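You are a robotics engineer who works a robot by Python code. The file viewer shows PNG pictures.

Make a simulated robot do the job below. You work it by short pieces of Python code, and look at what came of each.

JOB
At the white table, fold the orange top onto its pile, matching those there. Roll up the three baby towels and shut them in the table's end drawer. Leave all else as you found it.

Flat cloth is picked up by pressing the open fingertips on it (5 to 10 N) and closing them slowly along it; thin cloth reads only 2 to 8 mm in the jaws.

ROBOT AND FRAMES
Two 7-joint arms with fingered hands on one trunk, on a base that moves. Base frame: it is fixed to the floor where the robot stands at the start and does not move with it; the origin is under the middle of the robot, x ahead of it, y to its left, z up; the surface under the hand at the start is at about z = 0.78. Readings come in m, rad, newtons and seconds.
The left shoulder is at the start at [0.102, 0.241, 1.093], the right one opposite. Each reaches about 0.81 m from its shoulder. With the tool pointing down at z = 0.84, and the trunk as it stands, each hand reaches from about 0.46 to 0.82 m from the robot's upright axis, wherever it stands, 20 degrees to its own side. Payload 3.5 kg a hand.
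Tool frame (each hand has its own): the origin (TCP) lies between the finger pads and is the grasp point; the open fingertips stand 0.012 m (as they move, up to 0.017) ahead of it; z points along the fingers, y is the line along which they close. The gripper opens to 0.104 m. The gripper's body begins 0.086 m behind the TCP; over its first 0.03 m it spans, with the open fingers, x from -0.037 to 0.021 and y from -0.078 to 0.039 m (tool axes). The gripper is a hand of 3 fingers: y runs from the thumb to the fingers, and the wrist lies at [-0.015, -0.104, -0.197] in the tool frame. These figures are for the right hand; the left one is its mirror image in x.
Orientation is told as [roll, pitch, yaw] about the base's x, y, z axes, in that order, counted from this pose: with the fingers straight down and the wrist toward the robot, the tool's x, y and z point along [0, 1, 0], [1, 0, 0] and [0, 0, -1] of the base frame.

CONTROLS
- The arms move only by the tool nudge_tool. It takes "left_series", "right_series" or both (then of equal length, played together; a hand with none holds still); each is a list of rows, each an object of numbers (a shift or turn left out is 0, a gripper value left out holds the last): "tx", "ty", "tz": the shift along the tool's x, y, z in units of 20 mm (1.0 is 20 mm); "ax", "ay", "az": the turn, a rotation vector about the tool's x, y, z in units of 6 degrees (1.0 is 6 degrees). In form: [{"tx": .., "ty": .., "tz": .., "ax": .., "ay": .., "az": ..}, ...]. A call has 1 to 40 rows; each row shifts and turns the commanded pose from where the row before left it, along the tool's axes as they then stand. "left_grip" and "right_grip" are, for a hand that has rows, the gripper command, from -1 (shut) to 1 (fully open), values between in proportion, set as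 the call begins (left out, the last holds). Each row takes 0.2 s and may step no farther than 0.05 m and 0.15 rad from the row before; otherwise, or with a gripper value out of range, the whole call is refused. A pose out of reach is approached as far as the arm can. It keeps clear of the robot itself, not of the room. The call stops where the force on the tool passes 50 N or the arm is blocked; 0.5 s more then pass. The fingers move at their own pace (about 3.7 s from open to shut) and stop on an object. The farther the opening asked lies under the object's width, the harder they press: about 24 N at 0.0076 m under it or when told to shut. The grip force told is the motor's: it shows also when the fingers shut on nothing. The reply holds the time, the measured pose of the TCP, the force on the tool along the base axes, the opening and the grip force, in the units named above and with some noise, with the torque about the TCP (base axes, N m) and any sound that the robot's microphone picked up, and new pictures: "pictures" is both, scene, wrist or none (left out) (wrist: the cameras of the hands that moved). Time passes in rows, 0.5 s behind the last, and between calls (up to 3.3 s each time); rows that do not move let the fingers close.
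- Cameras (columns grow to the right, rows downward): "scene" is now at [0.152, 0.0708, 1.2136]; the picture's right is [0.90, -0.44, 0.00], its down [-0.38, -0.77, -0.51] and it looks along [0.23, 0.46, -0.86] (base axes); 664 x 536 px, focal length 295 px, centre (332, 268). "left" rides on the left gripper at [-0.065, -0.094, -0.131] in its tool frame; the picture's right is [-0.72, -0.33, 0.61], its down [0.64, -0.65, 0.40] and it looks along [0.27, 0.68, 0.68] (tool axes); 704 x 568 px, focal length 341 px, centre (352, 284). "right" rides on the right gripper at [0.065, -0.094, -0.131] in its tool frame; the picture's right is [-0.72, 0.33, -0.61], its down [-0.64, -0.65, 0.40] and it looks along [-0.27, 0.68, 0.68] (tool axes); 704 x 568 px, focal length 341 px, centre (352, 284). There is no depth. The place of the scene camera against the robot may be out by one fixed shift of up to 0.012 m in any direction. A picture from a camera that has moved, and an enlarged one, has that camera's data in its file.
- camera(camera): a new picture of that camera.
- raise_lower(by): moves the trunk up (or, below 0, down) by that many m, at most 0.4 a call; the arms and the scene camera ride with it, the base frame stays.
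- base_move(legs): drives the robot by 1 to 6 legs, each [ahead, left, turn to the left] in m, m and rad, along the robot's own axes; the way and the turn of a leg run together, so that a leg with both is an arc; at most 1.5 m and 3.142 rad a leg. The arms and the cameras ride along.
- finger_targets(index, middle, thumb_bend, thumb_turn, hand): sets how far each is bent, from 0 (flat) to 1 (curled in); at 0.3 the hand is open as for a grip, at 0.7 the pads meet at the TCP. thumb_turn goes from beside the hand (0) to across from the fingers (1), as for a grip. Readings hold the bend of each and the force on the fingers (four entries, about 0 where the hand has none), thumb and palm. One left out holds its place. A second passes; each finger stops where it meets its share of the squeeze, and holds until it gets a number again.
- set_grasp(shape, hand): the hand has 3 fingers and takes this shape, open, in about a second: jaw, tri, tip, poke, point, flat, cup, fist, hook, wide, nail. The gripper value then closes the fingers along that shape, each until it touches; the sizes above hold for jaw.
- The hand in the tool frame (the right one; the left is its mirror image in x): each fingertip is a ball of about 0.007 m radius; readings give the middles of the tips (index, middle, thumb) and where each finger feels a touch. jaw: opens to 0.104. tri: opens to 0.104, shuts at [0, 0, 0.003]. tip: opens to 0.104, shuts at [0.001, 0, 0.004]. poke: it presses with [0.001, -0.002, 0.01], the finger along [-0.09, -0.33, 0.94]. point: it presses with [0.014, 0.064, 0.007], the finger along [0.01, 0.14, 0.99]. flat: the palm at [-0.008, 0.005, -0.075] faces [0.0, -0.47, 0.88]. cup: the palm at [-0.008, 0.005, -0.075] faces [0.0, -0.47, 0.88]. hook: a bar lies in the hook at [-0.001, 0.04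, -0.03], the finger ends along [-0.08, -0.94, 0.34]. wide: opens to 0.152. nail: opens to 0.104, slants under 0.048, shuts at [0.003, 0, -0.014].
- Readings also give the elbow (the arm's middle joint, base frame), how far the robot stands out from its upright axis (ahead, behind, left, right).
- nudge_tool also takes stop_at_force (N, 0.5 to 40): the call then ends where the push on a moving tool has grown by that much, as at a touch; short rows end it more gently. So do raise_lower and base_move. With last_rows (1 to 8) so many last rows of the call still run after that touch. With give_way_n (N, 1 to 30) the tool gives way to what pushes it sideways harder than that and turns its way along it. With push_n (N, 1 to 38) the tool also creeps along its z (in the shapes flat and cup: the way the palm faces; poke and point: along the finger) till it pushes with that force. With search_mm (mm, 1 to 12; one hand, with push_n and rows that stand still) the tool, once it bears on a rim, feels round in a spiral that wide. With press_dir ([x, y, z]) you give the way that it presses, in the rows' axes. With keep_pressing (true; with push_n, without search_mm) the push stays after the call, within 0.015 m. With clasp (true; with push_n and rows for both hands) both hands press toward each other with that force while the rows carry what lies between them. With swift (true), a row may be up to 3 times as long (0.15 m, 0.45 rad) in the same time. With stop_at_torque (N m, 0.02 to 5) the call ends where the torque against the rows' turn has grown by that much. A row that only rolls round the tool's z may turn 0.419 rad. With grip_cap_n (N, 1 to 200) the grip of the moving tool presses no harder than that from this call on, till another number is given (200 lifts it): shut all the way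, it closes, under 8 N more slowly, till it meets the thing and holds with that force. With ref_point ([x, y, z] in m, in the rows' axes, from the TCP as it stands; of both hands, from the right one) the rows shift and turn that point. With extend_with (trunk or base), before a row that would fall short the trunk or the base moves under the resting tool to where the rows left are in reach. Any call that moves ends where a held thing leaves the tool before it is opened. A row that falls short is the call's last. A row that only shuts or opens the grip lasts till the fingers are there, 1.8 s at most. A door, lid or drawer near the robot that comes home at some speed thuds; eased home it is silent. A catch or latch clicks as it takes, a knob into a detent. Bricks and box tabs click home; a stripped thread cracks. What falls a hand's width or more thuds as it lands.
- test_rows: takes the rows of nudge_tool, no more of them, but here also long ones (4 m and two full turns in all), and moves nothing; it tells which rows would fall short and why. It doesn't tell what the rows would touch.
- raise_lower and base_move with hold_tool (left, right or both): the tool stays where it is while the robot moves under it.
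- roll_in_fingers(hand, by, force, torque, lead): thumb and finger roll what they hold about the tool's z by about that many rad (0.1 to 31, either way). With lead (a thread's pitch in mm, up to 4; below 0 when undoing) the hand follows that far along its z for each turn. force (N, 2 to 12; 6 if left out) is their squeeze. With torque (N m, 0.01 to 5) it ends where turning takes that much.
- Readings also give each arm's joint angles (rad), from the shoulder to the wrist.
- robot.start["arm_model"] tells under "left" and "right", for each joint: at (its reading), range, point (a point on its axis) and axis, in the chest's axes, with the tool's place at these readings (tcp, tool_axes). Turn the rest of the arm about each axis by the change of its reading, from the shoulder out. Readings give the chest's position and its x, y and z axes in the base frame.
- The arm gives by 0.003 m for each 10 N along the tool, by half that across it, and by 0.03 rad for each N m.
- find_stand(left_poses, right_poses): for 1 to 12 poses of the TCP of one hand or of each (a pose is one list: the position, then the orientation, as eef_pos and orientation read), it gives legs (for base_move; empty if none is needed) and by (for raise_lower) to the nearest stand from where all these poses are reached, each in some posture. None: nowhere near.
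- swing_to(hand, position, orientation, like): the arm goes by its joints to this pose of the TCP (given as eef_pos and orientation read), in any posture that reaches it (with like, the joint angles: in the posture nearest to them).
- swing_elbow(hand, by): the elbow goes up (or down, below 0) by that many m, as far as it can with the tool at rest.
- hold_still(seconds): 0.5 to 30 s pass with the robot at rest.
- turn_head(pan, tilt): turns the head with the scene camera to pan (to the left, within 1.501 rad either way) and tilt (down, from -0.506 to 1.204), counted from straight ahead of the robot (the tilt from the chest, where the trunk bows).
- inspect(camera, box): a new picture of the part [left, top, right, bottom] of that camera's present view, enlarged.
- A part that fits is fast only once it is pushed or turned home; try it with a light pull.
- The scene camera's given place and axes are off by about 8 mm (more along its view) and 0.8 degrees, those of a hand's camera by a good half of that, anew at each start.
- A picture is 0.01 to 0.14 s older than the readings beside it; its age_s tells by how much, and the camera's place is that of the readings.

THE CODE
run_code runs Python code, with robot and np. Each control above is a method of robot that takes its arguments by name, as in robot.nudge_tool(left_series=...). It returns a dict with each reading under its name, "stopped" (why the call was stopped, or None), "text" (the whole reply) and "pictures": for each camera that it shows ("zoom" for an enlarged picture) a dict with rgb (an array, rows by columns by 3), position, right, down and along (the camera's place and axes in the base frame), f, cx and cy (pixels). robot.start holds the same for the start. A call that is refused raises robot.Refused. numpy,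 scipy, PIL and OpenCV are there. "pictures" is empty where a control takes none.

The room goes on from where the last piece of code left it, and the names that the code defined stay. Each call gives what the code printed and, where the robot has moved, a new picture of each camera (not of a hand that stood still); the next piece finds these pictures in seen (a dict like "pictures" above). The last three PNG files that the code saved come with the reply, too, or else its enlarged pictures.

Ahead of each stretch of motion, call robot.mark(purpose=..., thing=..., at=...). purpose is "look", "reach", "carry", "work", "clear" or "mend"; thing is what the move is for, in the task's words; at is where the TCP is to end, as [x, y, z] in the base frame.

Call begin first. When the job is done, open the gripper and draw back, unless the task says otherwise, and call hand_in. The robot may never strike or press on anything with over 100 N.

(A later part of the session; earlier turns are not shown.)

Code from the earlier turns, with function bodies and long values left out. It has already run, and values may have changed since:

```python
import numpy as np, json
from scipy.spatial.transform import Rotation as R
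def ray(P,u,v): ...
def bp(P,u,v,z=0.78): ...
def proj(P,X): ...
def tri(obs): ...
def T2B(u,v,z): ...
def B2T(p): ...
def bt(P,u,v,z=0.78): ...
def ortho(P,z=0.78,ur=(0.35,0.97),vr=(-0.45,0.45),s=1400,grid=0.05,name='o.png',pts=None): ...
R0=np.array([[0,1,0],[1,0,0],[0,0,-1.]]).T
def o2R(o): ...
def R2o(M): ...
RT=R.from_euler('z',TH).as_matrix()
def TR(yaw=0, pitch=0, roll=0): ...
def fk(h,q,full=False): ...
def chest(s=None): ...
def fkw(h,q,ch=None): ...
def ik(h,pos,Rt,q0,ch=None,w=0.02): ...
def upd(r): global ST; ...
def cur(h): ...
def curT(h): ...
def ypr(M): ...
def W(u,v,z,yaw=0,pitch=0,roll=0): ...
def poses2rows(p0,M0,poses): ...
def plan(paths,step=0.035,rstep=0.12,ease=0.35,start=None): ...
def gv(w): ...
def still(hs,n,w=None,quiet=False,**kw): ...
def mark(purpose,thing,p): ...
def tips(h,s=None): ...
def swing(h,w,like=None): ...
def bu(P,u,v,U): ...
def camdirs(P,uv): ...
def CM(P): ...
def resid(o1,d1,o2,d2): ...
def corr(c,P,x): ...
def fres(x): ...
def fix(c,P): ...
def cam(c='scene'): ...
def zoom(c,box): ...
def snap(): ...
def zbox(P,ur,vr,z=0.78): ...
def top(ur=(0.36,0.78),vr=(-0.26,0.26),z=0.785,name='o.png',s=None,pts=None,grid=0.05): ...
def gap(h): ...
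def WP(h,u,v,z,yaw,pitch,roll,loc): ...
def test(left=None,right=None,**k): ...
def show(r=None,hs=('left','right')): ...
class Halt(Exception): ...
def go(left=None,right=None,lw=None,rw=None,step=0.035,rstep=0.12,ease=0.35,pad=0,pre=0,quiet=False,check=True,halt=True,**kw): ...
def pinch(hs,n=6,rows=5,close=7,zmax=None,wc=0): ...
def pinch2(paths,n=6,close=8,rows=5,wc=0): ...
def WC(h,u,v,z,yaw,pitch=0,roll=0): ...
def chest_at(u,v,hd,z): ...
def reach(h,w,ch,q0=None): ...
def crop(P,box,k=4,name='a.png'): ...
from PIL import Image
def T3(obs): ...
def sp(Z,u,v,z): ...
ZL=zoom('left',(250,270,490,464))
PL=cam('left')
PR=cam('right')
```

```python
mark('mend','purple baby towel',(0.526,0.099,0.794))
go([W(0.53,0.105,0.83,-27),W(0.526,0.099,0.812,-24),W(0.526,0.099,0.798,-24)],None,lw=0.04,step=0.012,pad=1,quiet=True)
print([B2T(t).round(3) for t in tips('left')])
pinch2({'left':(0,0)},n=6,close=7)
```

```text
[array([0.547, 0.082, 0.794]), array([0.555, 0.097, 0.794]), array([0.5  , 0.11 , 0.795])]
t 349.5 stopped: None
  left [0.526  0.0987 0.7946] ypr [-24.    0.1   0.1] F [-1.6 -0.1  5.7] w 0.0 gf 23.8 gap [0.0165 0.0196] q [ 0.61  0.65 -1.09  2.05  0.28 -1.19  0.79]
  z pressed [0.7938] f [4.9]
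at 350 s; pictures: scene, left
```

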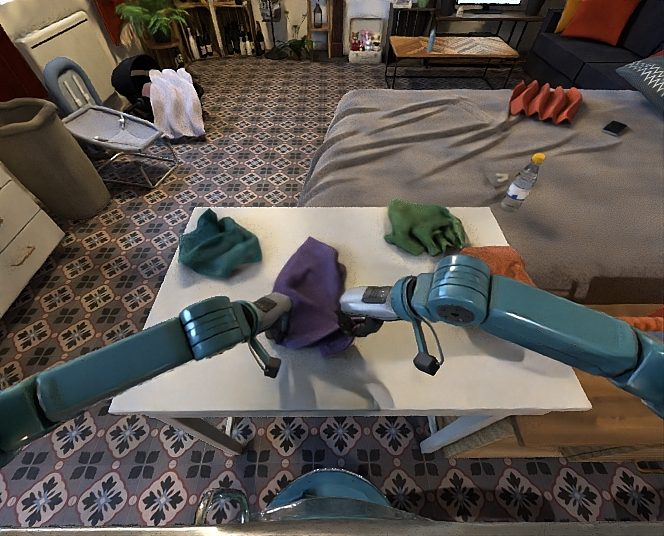

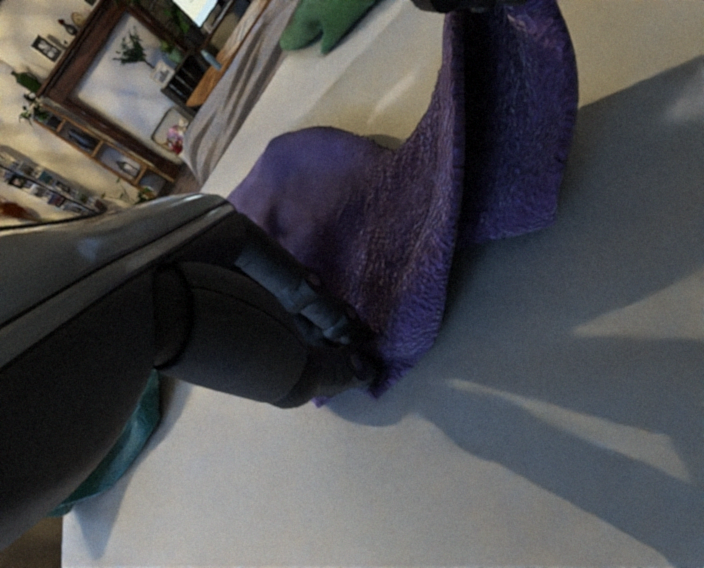

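```python
L=[W(0.54,0.103,0.86,-24,3),W(0.62,0.115,1.02,-24,15),W(0.72,0.118,1.19,-24,28)]
Rr=[W(0.52,-0.055,0.875,62,6),W(0.62,-0.07,1.02,62,12,-8),W(0.72,-0.075,1.19,62,18,-18)]
if test(L,Rr):
    mark('work','purple baby towel',(0.72,0.118,1.19))
    go(L,Rr,step=0.03)
```

```text
15 rows: every row is in reach
t 353.4 stopped: None
  left [0.7203 0.1166 1.1875] ypr [-24.4  27.7   0. ] F [-1.3 -2.4  0.1] w 0.0 gf 23.6 gap [0.0165 0.0186] q [ 1.35  0.55 -0.71  1.81  0.79 -1.3   0.49]
  right [ 0.7187 -0.0742  1.1913] ypr [ 62.   17.8 -18.3] F [ 1.7  1.  -1.4] w 0.0 gf 23.9 gap [0.0139 0.0166] q [ 1.55  0.48 -0.87  1.54  1.23 -1.21 -0.21]
at 354 s; pictures: scene, right, left
```

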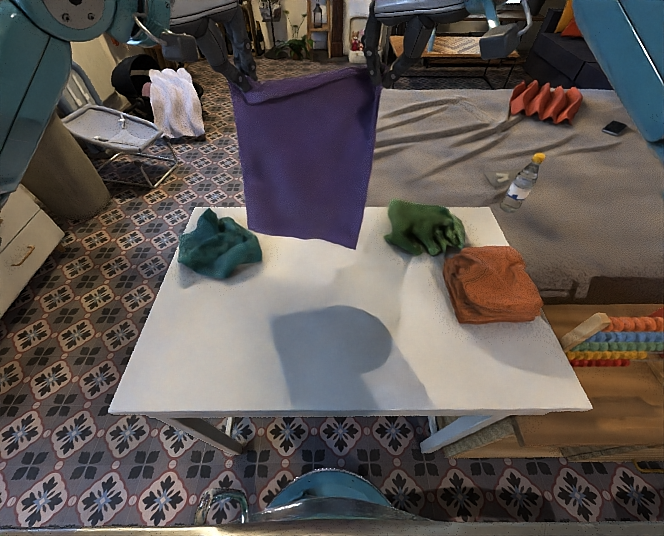

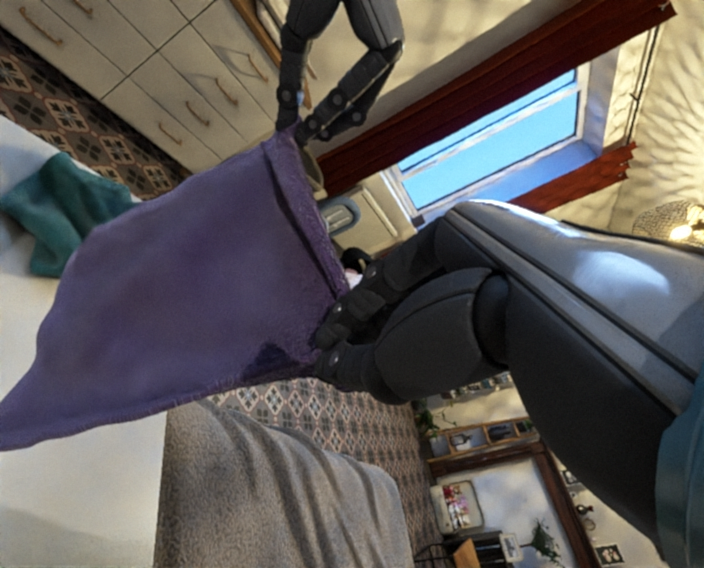

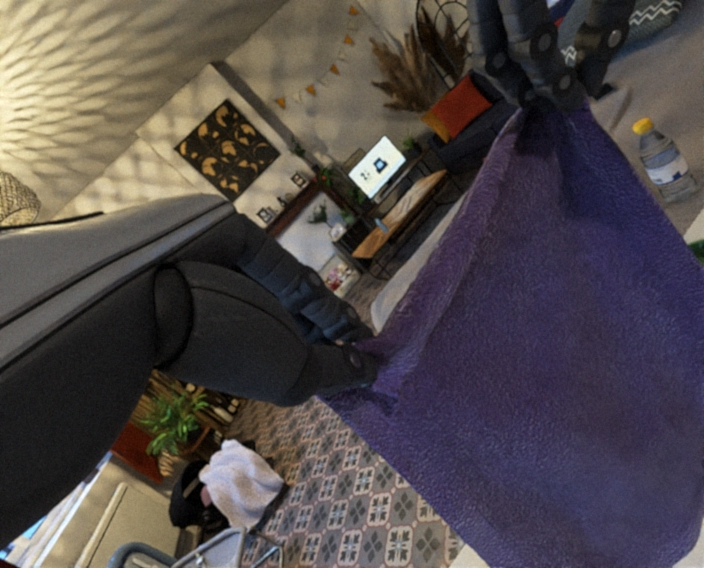

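```python
PS=cam('scene');PR=cam('right');PL=cam('left')
Z=zoom('scene',(180,50,440,260));Image.fromarray(Z['rgb']).save('a.png')
c1=T3([(PS,246,232),(PR,95,228)])
c2=T3([(PS,355,249),(PR,-8,447)])
print(np.linalg.norm(c1-c2))
for u in (0.46,0.5,0.54):
    L=[W(u+0.03,0.118,1.17,-24,20),W(u,0.118,1.10,-24,15),W(u+0.12,0.118,0.97,-24,15),W(u+0.25,0.118,0.86,-24,15)]
    Rr=[W(u+0.03,-0.075,1.17,55,15,-15),W(u,-0.075,1.10,50,10,-10),W(u+0.12,-0.075,0.97,40,10,-5),W(u+0.25,-0.075,0.86,30,15,0)]
    print(u,test(L,Rr))
```

```text
[0.7278 0.1894 0.8871] [array([-1.3, -1.6]), array([-3.7,  1.8])]
[ 0.7106 -0.0489  0.8506] [array([-2.5, -1.8]), array([-9.4,  8.1])]
0.24172570335780594
21 rows: left hand would fall short: row 7, 8, 9, 10 (row 7: joint 4 at its end (1 is at the shoulder); short by 0.015 m and 0.0 rad; another posture of the arm reaches the last pose; with extend_with the robot looks for a place from which the rows are in reach) right hand would fall short: row 9, 10 (row 9: joint 4 at its end (1 is at the shoulder); short by 0.019 m and 0.035 rad; another posture of the arm reaches the last pose; with extend_with the robot looks for a place from which the rows are in reach)
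0.46 False
20 rows: left hand would fall short: row 8, 9 (row 8: joint 4 at its end (1 is at the shoulder); short by 0.026 m and 0.017 rad; another posture of the arm reaches the last pose; with extend_with the robot looks for a place from which the rows are in reach)
0.5 False
19 rows: every row is in reach
0.54 True
at 357 s; pictures: scene, a.png
```

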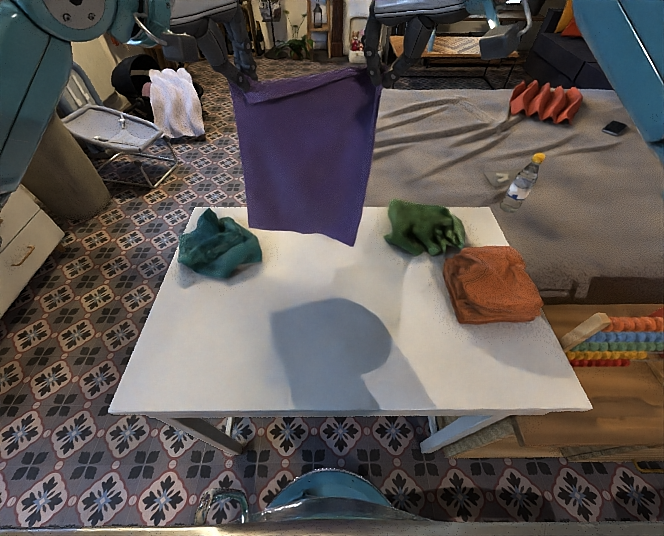

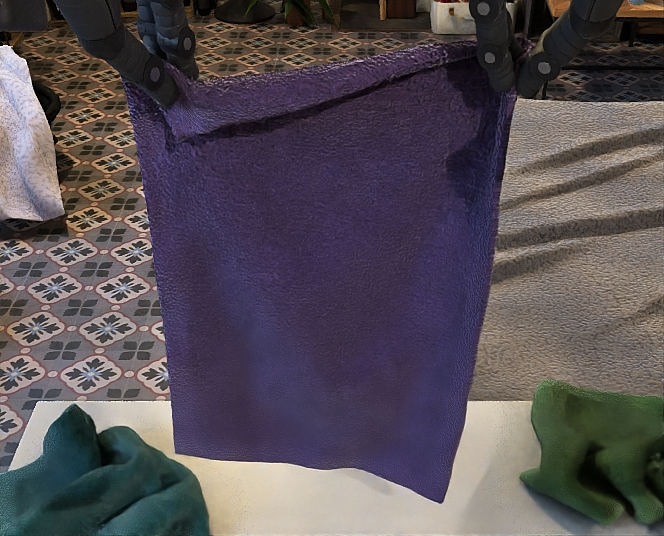

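```python
def TT(yaw,tilt=0,side=0):
    # yaw about the vertical first, then tilt about the table's V axis (+: tool points away from me), then side (+: tool points to +V)
    return RT@R.from_euler('x',np.radians(side)).as_matrix()@R.from_euler('y',-np.radians(tilt)).as_matrix()@R.from_euler('z',np.radians(yaw)).as_matrix()@R0
def X(u,v,z,yaw,tilt=0,side=0): return (T2B(u,v,z),TT(yaw,tilt,side))
L=[X(0.62,0.108,1.15,-24,20,-6),X(0.535,0.10,1.105,-24,14,-4),X(0.56,0.10,1.065,-24,14,-3),X(0.68,0.10,0.945,-24,14),X(0.775,0.10,0.855,-24,16)]
Rr=[X(0.62,-0.085,1.17,60,20,6),X(0.535,-0.095,1.13,58,14,4),X(0.56,-0.095,1.09,58,14,3),X(0.69,-0.095,0.96,56,14),X(0.795,-0.095,0.86,55,16)]
if test(L,Rr):
    mark('work','purple baby towel',(0.775,0.10,0.855))
    go(L,Rr,step=0.022)
    top((0.45,0.95),(-0.25,0.28),0.79)
```

```text
19 rows: every row is in reach
t 363.9 stopped: None
  left [0.7753 0.0983 0.8557] ypr [-24.6  14.6   6.4] F [-0.5 -4.8  0.5] w 0.0 gf 24.3 gap [0.0159 0.0198] q [ 1.06  0.36 -1.09  1.23  0.46 -0.75  0.49]
  right [ 0.7946 -0.0928  0.8603] ypr [ 56.1   9.3 -12.6] F [ 0.4  3.8 -0.9] w 0.0 gf 24.0 gap [0.0139 0.0171] q [ 1.18  0.24 -1.01  0.83  1.25 -0.72 -0.73]
at 364 s; pictures: scene, right, left, o.png
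```

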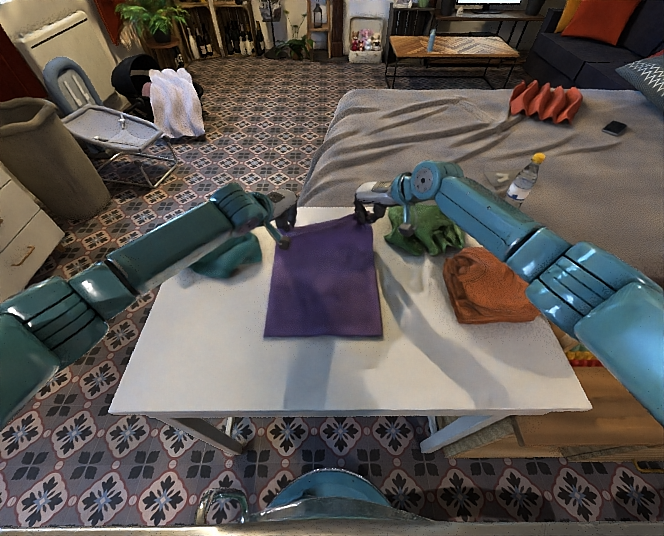

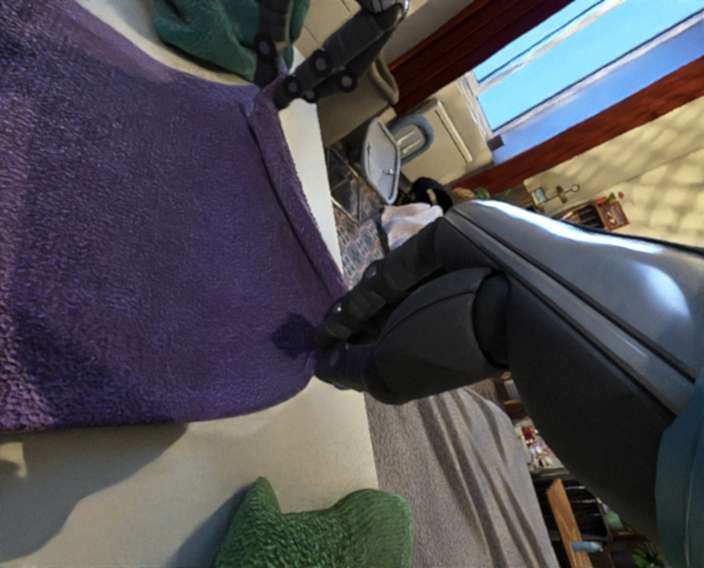

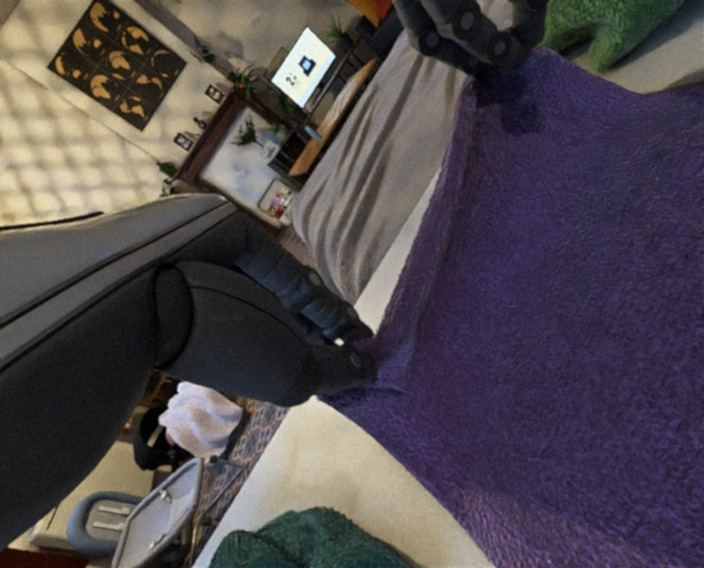

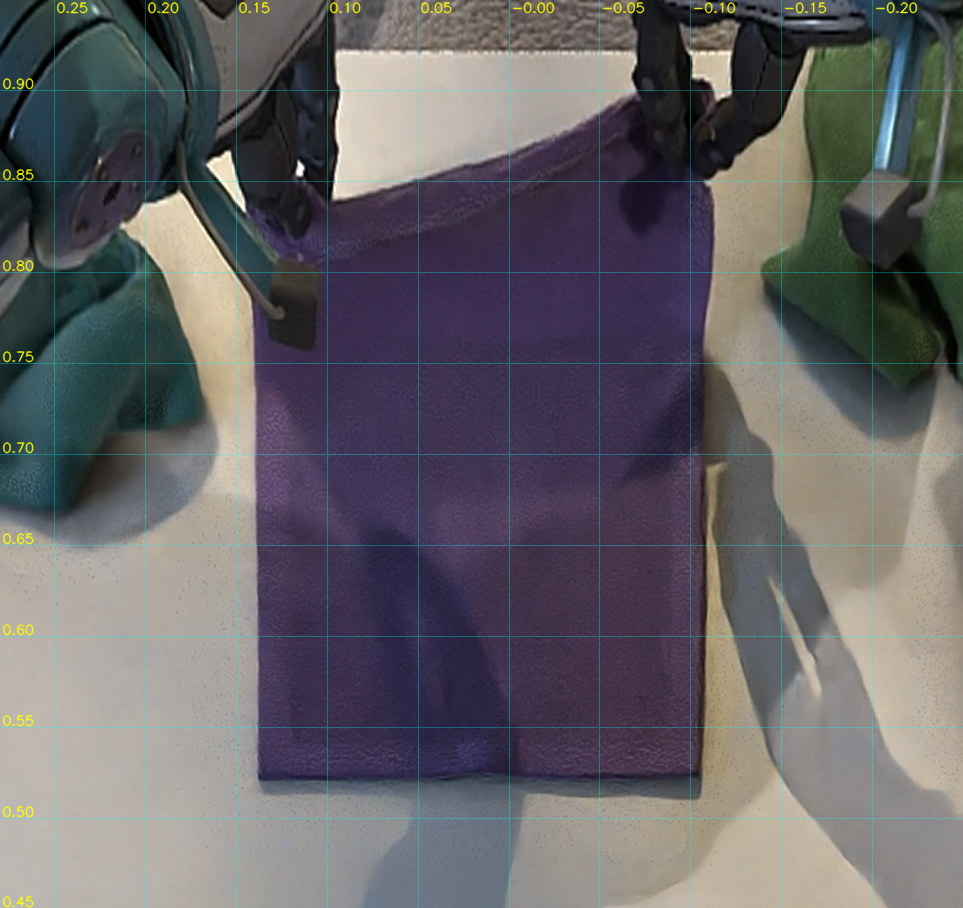

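```python
L=[X(0.775,0.097,0.838,-24,28),X(0.758,0.096,0.822,-24,37),X(0.742,0.096,0.808,-24,38)]
Rr=[X(0.785,-0.088,0.848,55,28),X(0.755,-0.087,0.83,55,36),X(0.727,-0.087,0.808,55,36)]
if test(L,Rr):
    mark('work','purple baby towel',(0.742,0.096,0.808))
    go(L,Rr,step=0.012,rstep=0.09)
    top((0.60,0.90),(-0.18,0.22),0.80)
```

```text
5 rows: every row is in reach
t 366.3 stopped: None
  left [0.7434 0.0977 0.808 ] ypr [-29.6  34.3  18. ] F [-1.  -1.5  0.6] w 0.0 gf 23.6 gap [0.0166 0.0189] q [ 0.61  0.31 -0.83  1.34 -0.5  -0.45  0.86]
  right [ 0.7294 -0.0881  0.8071] ypr [ 60.5  19.9 -31.3] F [ 2.8  0.3 -0.8] w 0.0 gf 24.0 gap [0.0139 0.0171] q [ 0.73  0.41 -0.92  1.36  0.46 -0.39 -0.3 ]
at 366 s; pictures: scene, right, left, o.png
```

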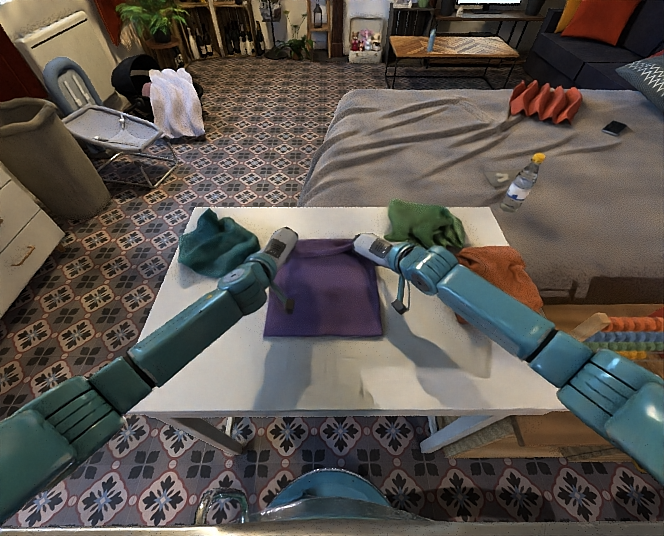

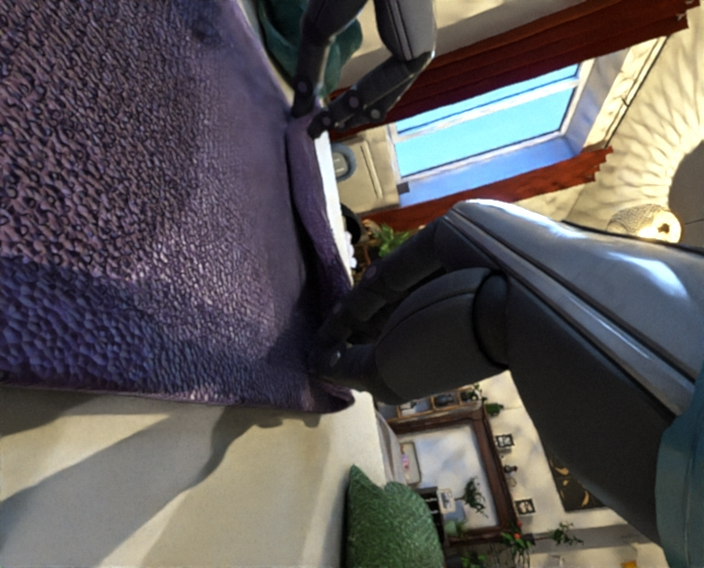

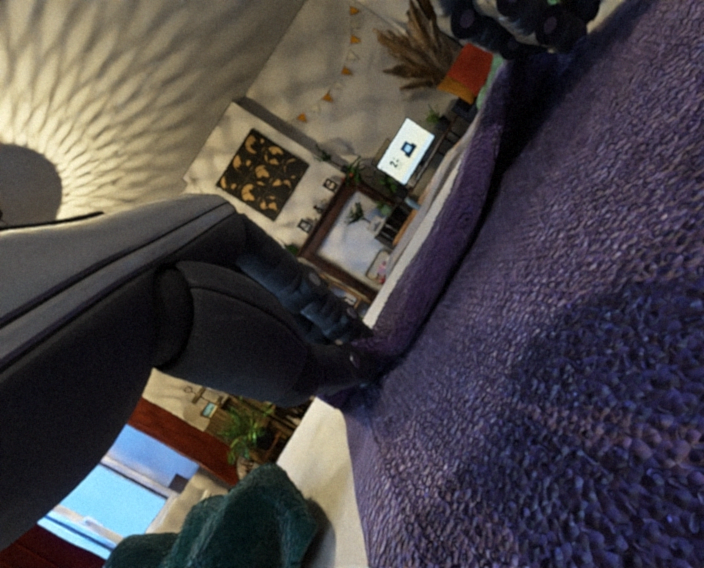

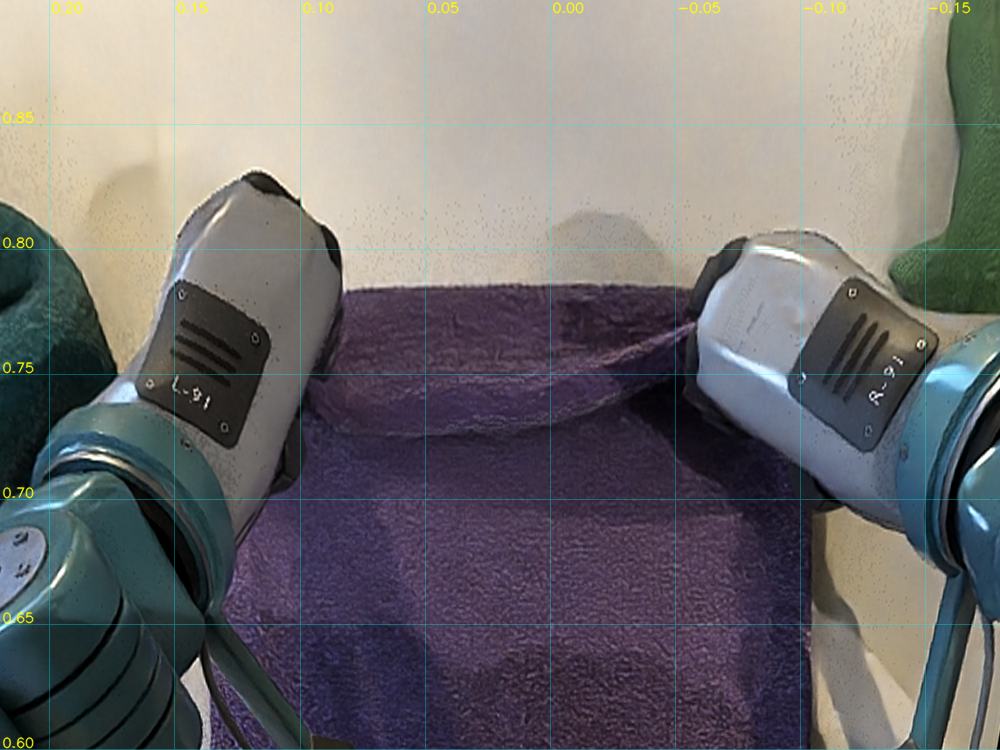

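```python
mark('clear','purple baby towel',(0.73,0.098,0.83))
still(['left','right'],4,w=0.03,quiet=True)
mark('reach','purple baby towel',(0.772,0.09,0.835))
L=[X(0.728,0.10,0.83,-24,33),X(0.745,0.097,0.848,-22,18),X(0.772,0.09,0.838,-20,4)]
Rr=[X(0.715,-0.092,0.83,52,31),X(0.735,-0.08,0.852,38,18),X(0.772,-0.056,0.838,20,4)]
go(L,Rr,step=0.02,halt=False,lw=0.032,rw=0.032)
top((0.60,0.90),(-0.18,0.22),0.80)
```

```text
t 370.3 stopped: None
  left [0.7722 0.0905 0.8374] ypr [-19.9   4.1   1.3] F [-1.  -0.9  0.5] w 0.0309 gf 0.1 gap [0.0488 0.0488] q [ 1.09  0.23 -1.01  1.02  0.62 -0.88  0.36]
  right [ 0.7717 -0.0566  0.8381] ypr [20.2  3.7 -1.4] F [ 0.1 -0.  -0.6] w 0.0326 gf 0.1 gap [0.0476 0.0478] q [ 1.    0.04 -0.7   0.94  0.38 -0.96  0.21]
at 370 s; pictures: scene, right, left, o.png
```

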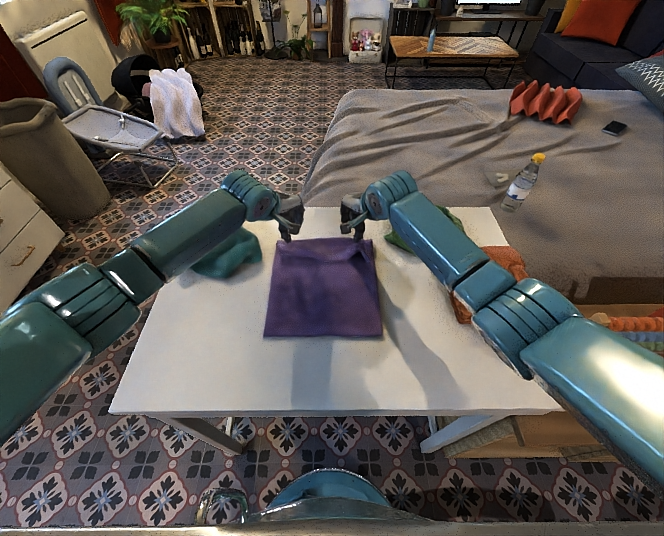

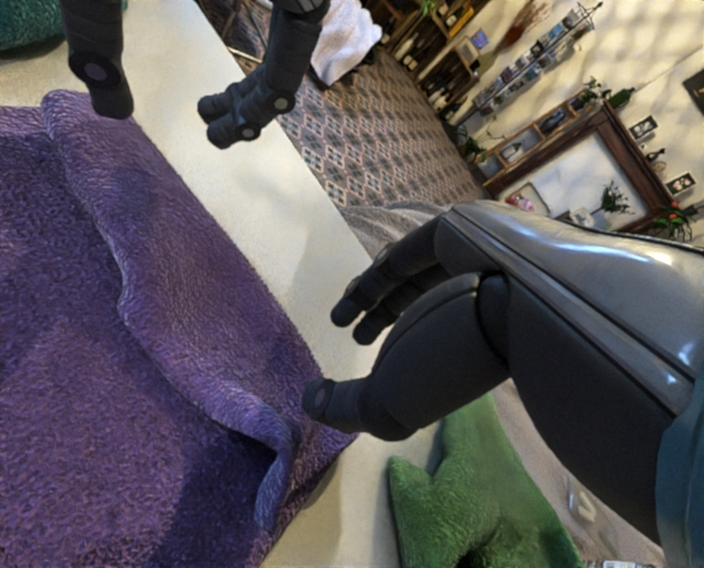

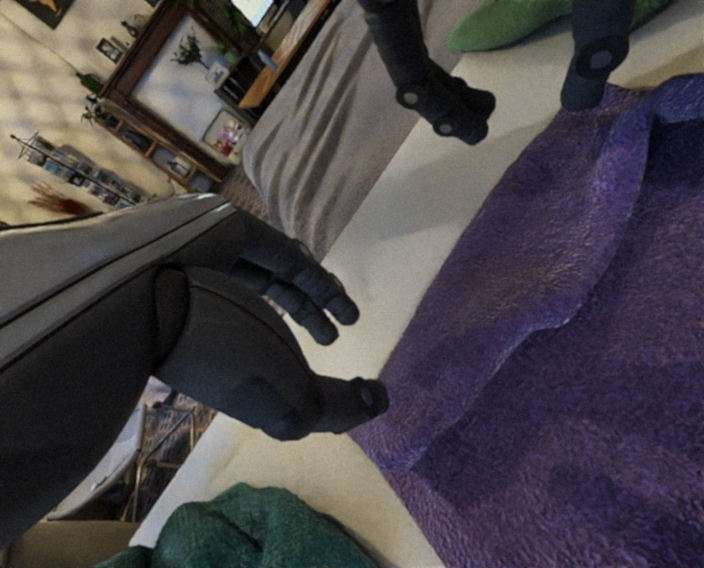

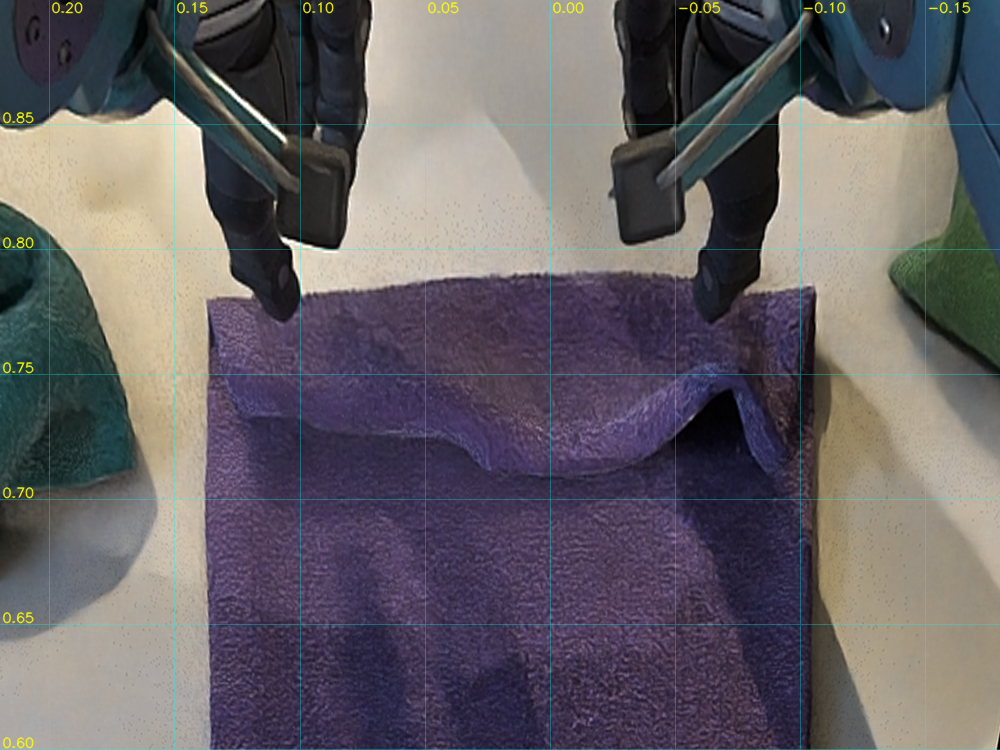

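```python
mark('reach','purple baby towel',(0.775,0.088,0.797))
go([X(0.775,0.086,0.80,-20,0)],[X(0.779,-0.05,0.80,20,0)],step=0.015,quiet=True)
pinch2({'left':(-0.002,0),'right':(-0.002,0)},n=4,close=6,rows=3)
```

```text
t 376.2 stopped: None
  left [0.7731 0.084  0.7991] ypr [-20.   -0.1  -0.2] F [-1.  -2.5  5.7] w 0.0 gf 24.1 gap [0.0179 0.0186] q [ 1.12  0.12 -1.01  0.74  0.71 -0.8   0.23]
  right [ 0.7787 -0.0481  0.7966] ypr [19.9  0.2 -0.2] F [2.1 1.5 6.1] w 0.0 gf 24.0 gap [0.0162 0.0196] q [ 1.12 -0.08 -0.78  0.52  0.52 -0.77  0.13]
  z pressed [0.799  0.7968] f [2.5 4.7]
at 376 s; pictures: scene, right, left
```

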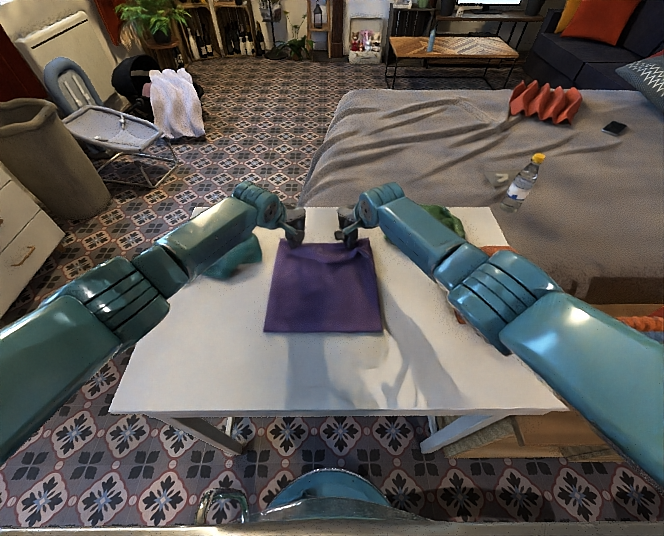

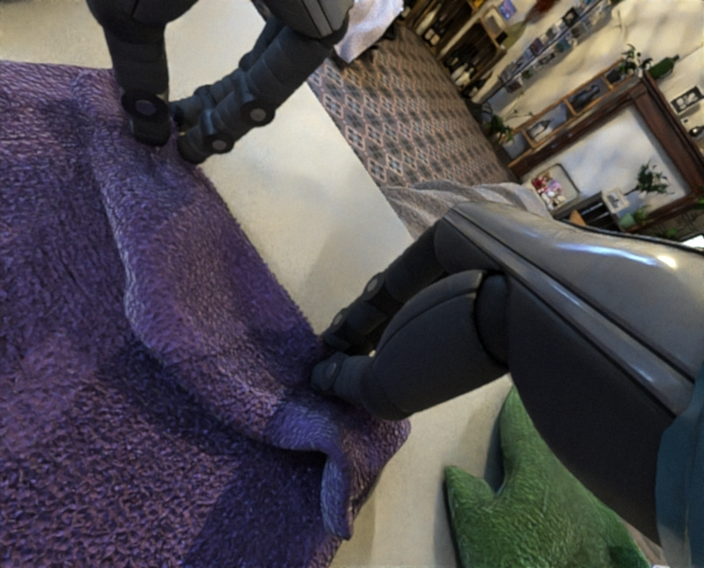

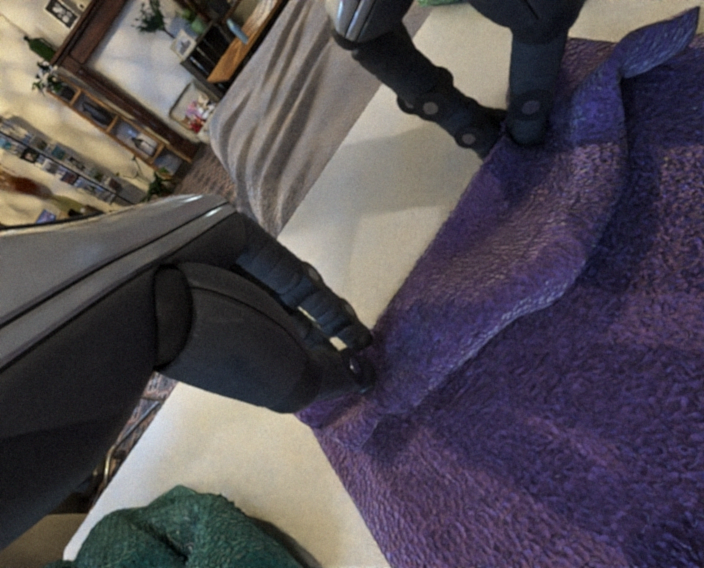

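```python
mark('work','purple baby towel',(0.735,0.085,0.862))
go([X(0.772,0.085,0.825,-20,4),X(0.757,0.085,0.852,-20,12),X(0.735,0.085,0.862,-20,20)],[X(0.777,-0.049,0.825,20,4),X(0.76,-0.049,0.855,20,12),X(0.735,-0.049,0.866,20,20)],step=0.015)
top((0.60,0.90),(-0.18,0.22),0.80)
```

```text
t 378.1 stopped: None
  left [0.7344 0.0864 0.8587] ypr [-21.1  18.4   7.1] F [-1.  -3.8  0.3] w 0.0 gf 23.8 gap [0.0181 0.0166] q [ 0.88  0.39 -0.99  1.5   0.18 -0.9   0.66]
  right [ 0.7335 -0.0505  0.8613] ypr [21.1 18.4 -6.8] F [ 0.9  2.4 -0.6] w 0.0 gf 23.8 gap [0.015  0.0178] q [ 0.81  0.23 -0.86  1.45  0.09 -0.95  0.55]
at 378 s; pictures: scene, right, left, o.png
```

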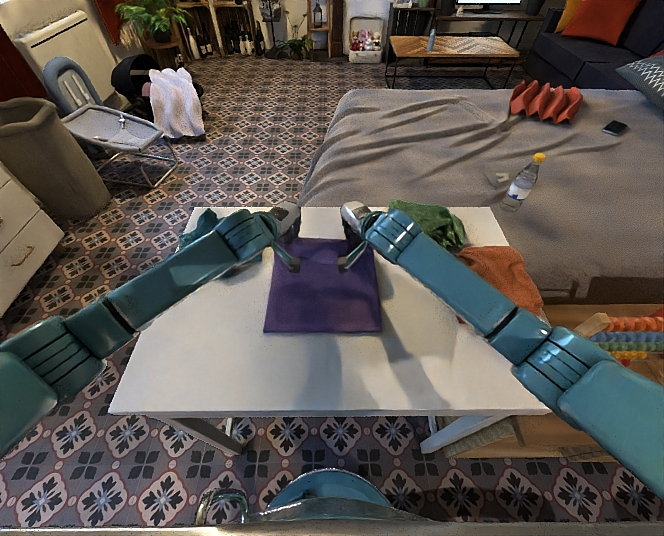

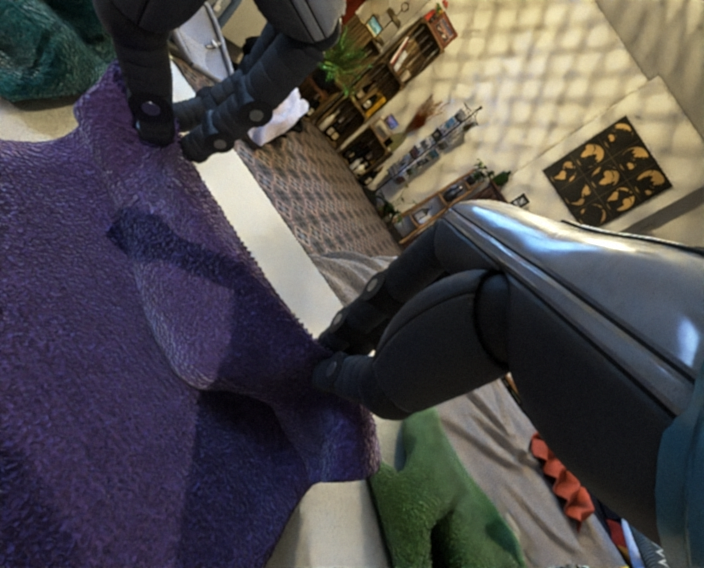

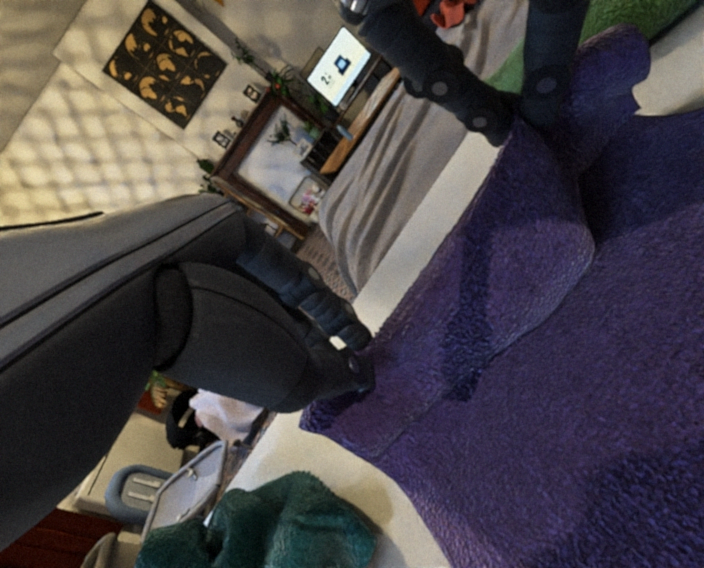

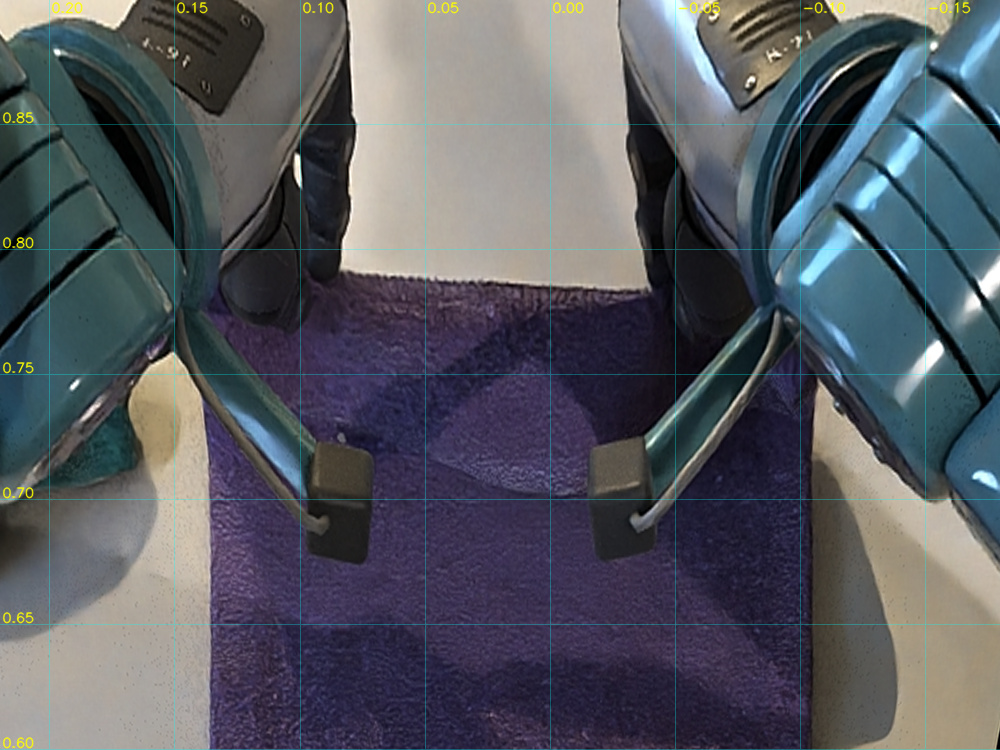

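```python
mark('work','purple baby towel',(0.678,0.085,0.812))
go([X(0.70,0.083,0.858,-20,30),X(0.675,0.083,0.842,-20,37),X(0.68,0.083,0.811,-20,38)],[X(0.70,-0.048,0.862,20,30),X(0.675,-0.048,0.845,20,37),X(0.68,-0.048,0.811,20,38)],step=0.013)
top((0.56,0.86),(-0.18,0.22),0.80)
```

```text
t 380.4 stopped: None
  left [0.6803 0.0832 0.8107] ypr [-24.6  35.4  15. ] F [-0.9 -1.1  1.1] w 0.0 gf 24.2 gap [0.0184 0.018 ] q [ 0.5   0.39 -0.93  1.61 -0.63 -0.68  1.04]
  right [ 0.6806 -0.0488  0.8117] ypr [ 24.8  35.5 -15.2] F [ 0.9 -0.4  0.6] w 0.0 gf 23.6 gap [0.015  0.0178] q [ 0.44  0.23 -0.83  1.55 -0.66 -0.65  0.89]
at 380 s; pictures: scene, right, left, o.png
```

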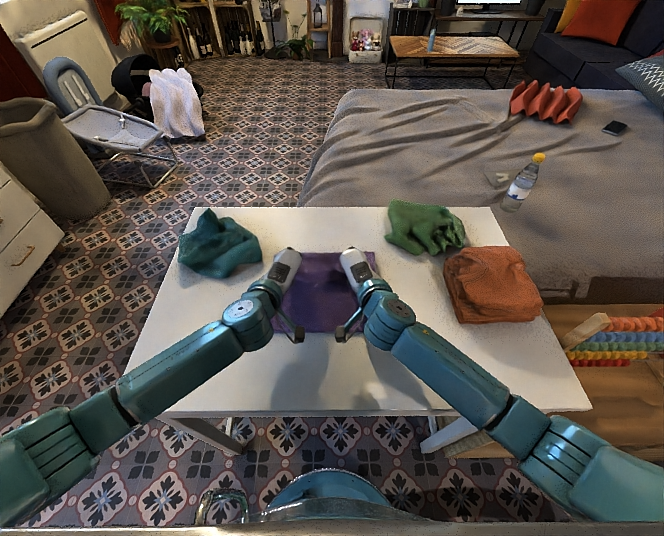

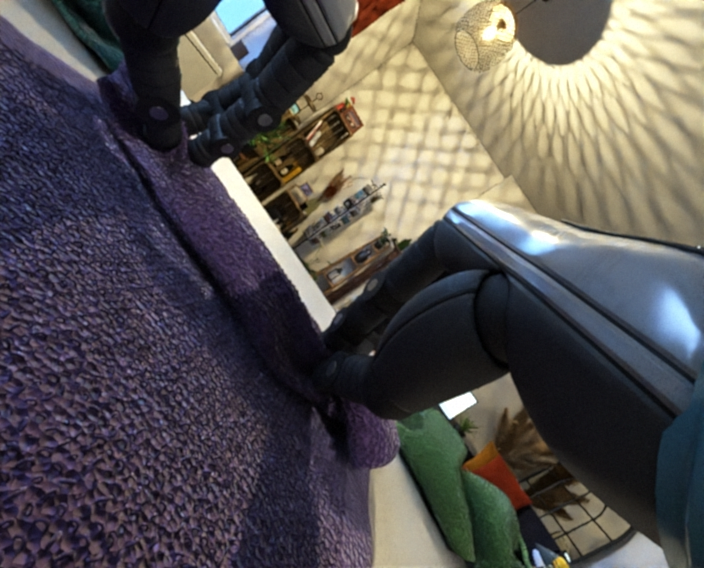

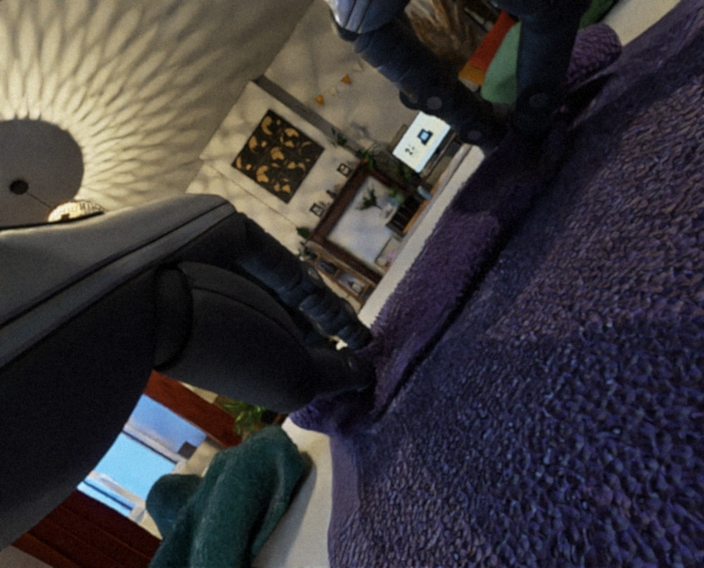

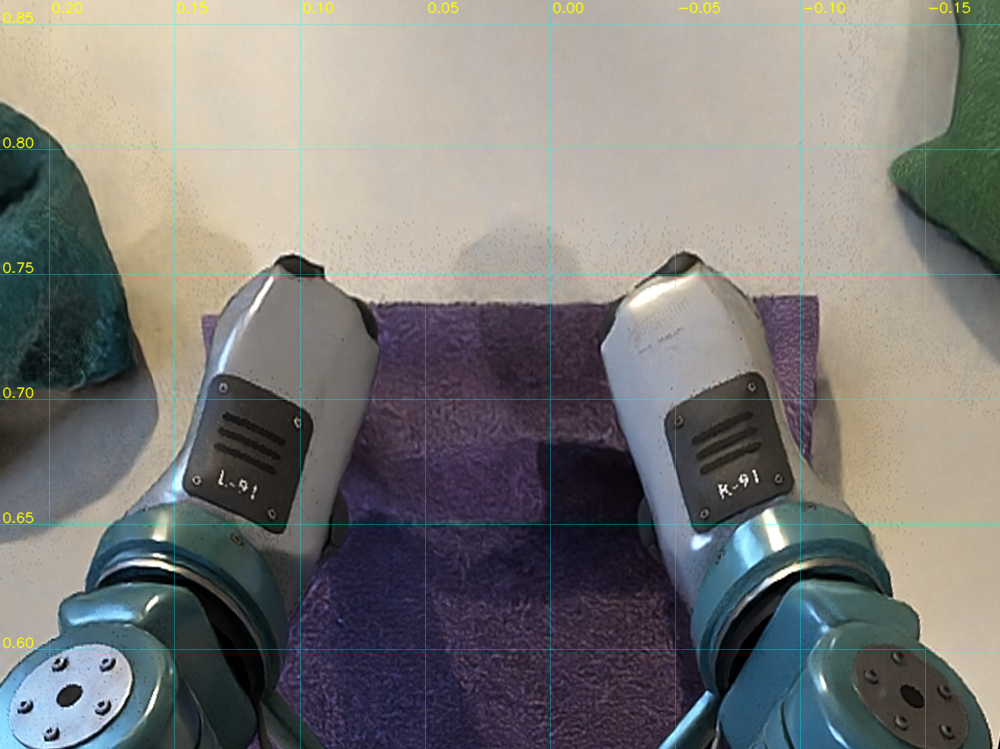

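```python
ZR=zoom('right',(60,50,460,480));Image.fromarray(np.clip((ZR['rgb']/255.)**0.6*255,0,255).astype(np.uint8)).save('a.png')
ZL=zoom('left',(270,10,660,450));Image.fromarray(np.clip((ZL['rgb']/255.)**0.6*255,0,255).astype(np.uint8)).save('b.png')
ZS=zoom('scene',(275,240,375,320));Image.fromarray(np.clip((ZS['rgb']/255.)**0.6*255,0,255).astype(np.uint8)).save('c.png')
```

```text
at 380 s; pictures: a.png, b.png, c.png
```

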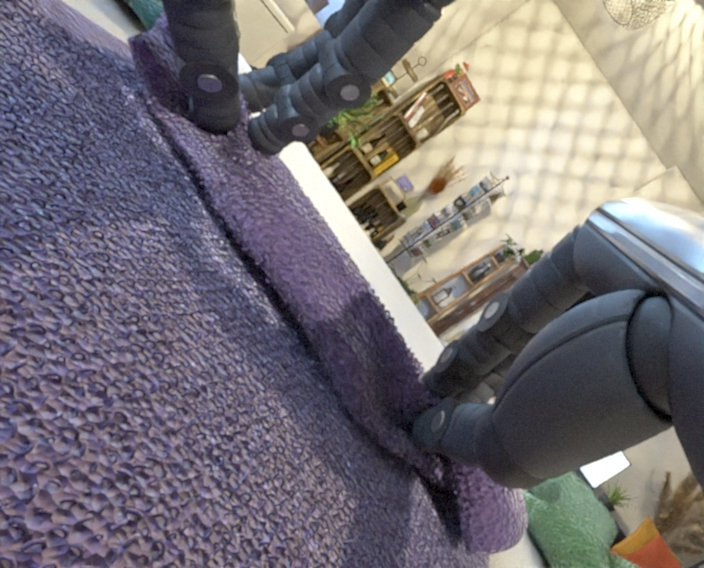

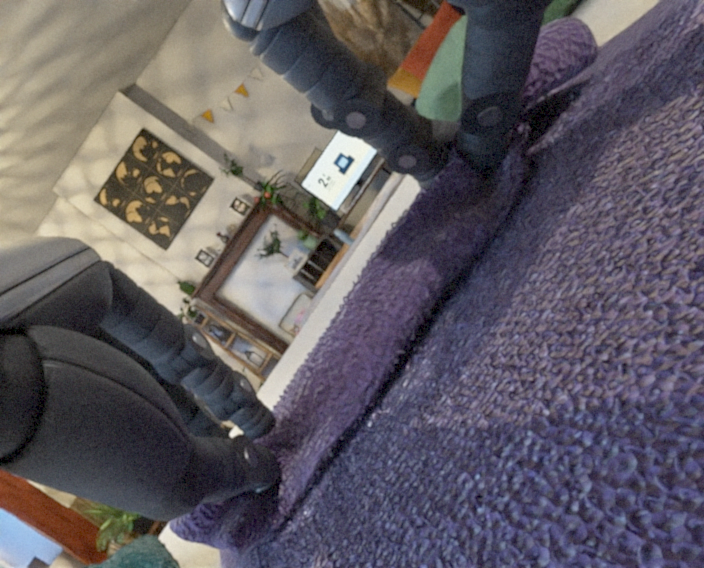

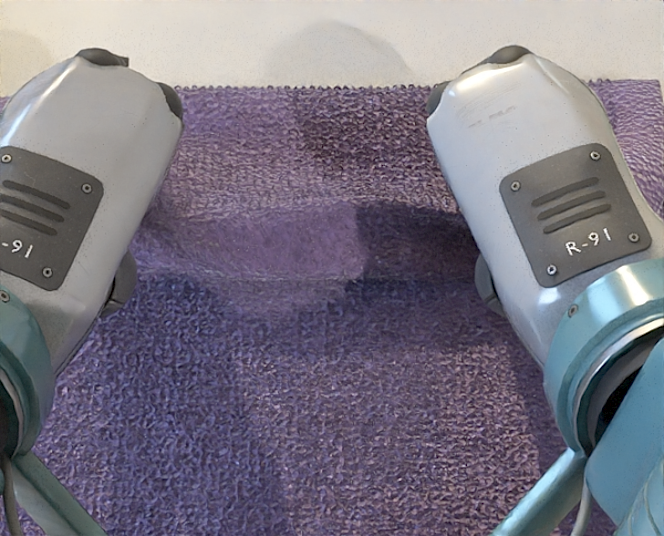

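```python
def gam(P,name,g=0.6): Image.fromarray(np.clip((P['rgb']/255.)**g*255,0,255).astype(np.uint8)).save(name)
mark('work','purple baby towel',(0.712,0.083,0.81))
go([X(0.712,0.083,0.811,-20,38)],[X(0.712,-0.048,0.811,20,38)],step=0.012)
Z=top((0.56,0.86),(-0.18,0.22),0.80)
ZR=zoom('right',(60,50,460,480));gam(ZR,'a.png')
ZL=zoom('left',(270,10,660,450));gam(ZL,'b.png')
```

```text
t 381.4 stopped: None
  left [0.7123 0.0832 0.811 ] ypr [-25.1  35.3  15. ] F [-1.3 -1.5  0.7] w 0.0 gf 24.2 gap [0.0184 0.018 ] q [ 0.59  0.36 -0.94  1.48 -0.59 -0.62  1.06]
  right [ 0.7121 -0.0476  0.8105] ypr [ 24.8  35.3 -15.2] F [0.4 0.  0.1] w 0.0 gf 24.0 gap [0.015  0.0178] q [ 0.52  0.18 -0.81  1.41 -0.64 -0.59  0.9 ]
at 381 s; pictures: scene, right, left, o.png, a.png, b.png
```

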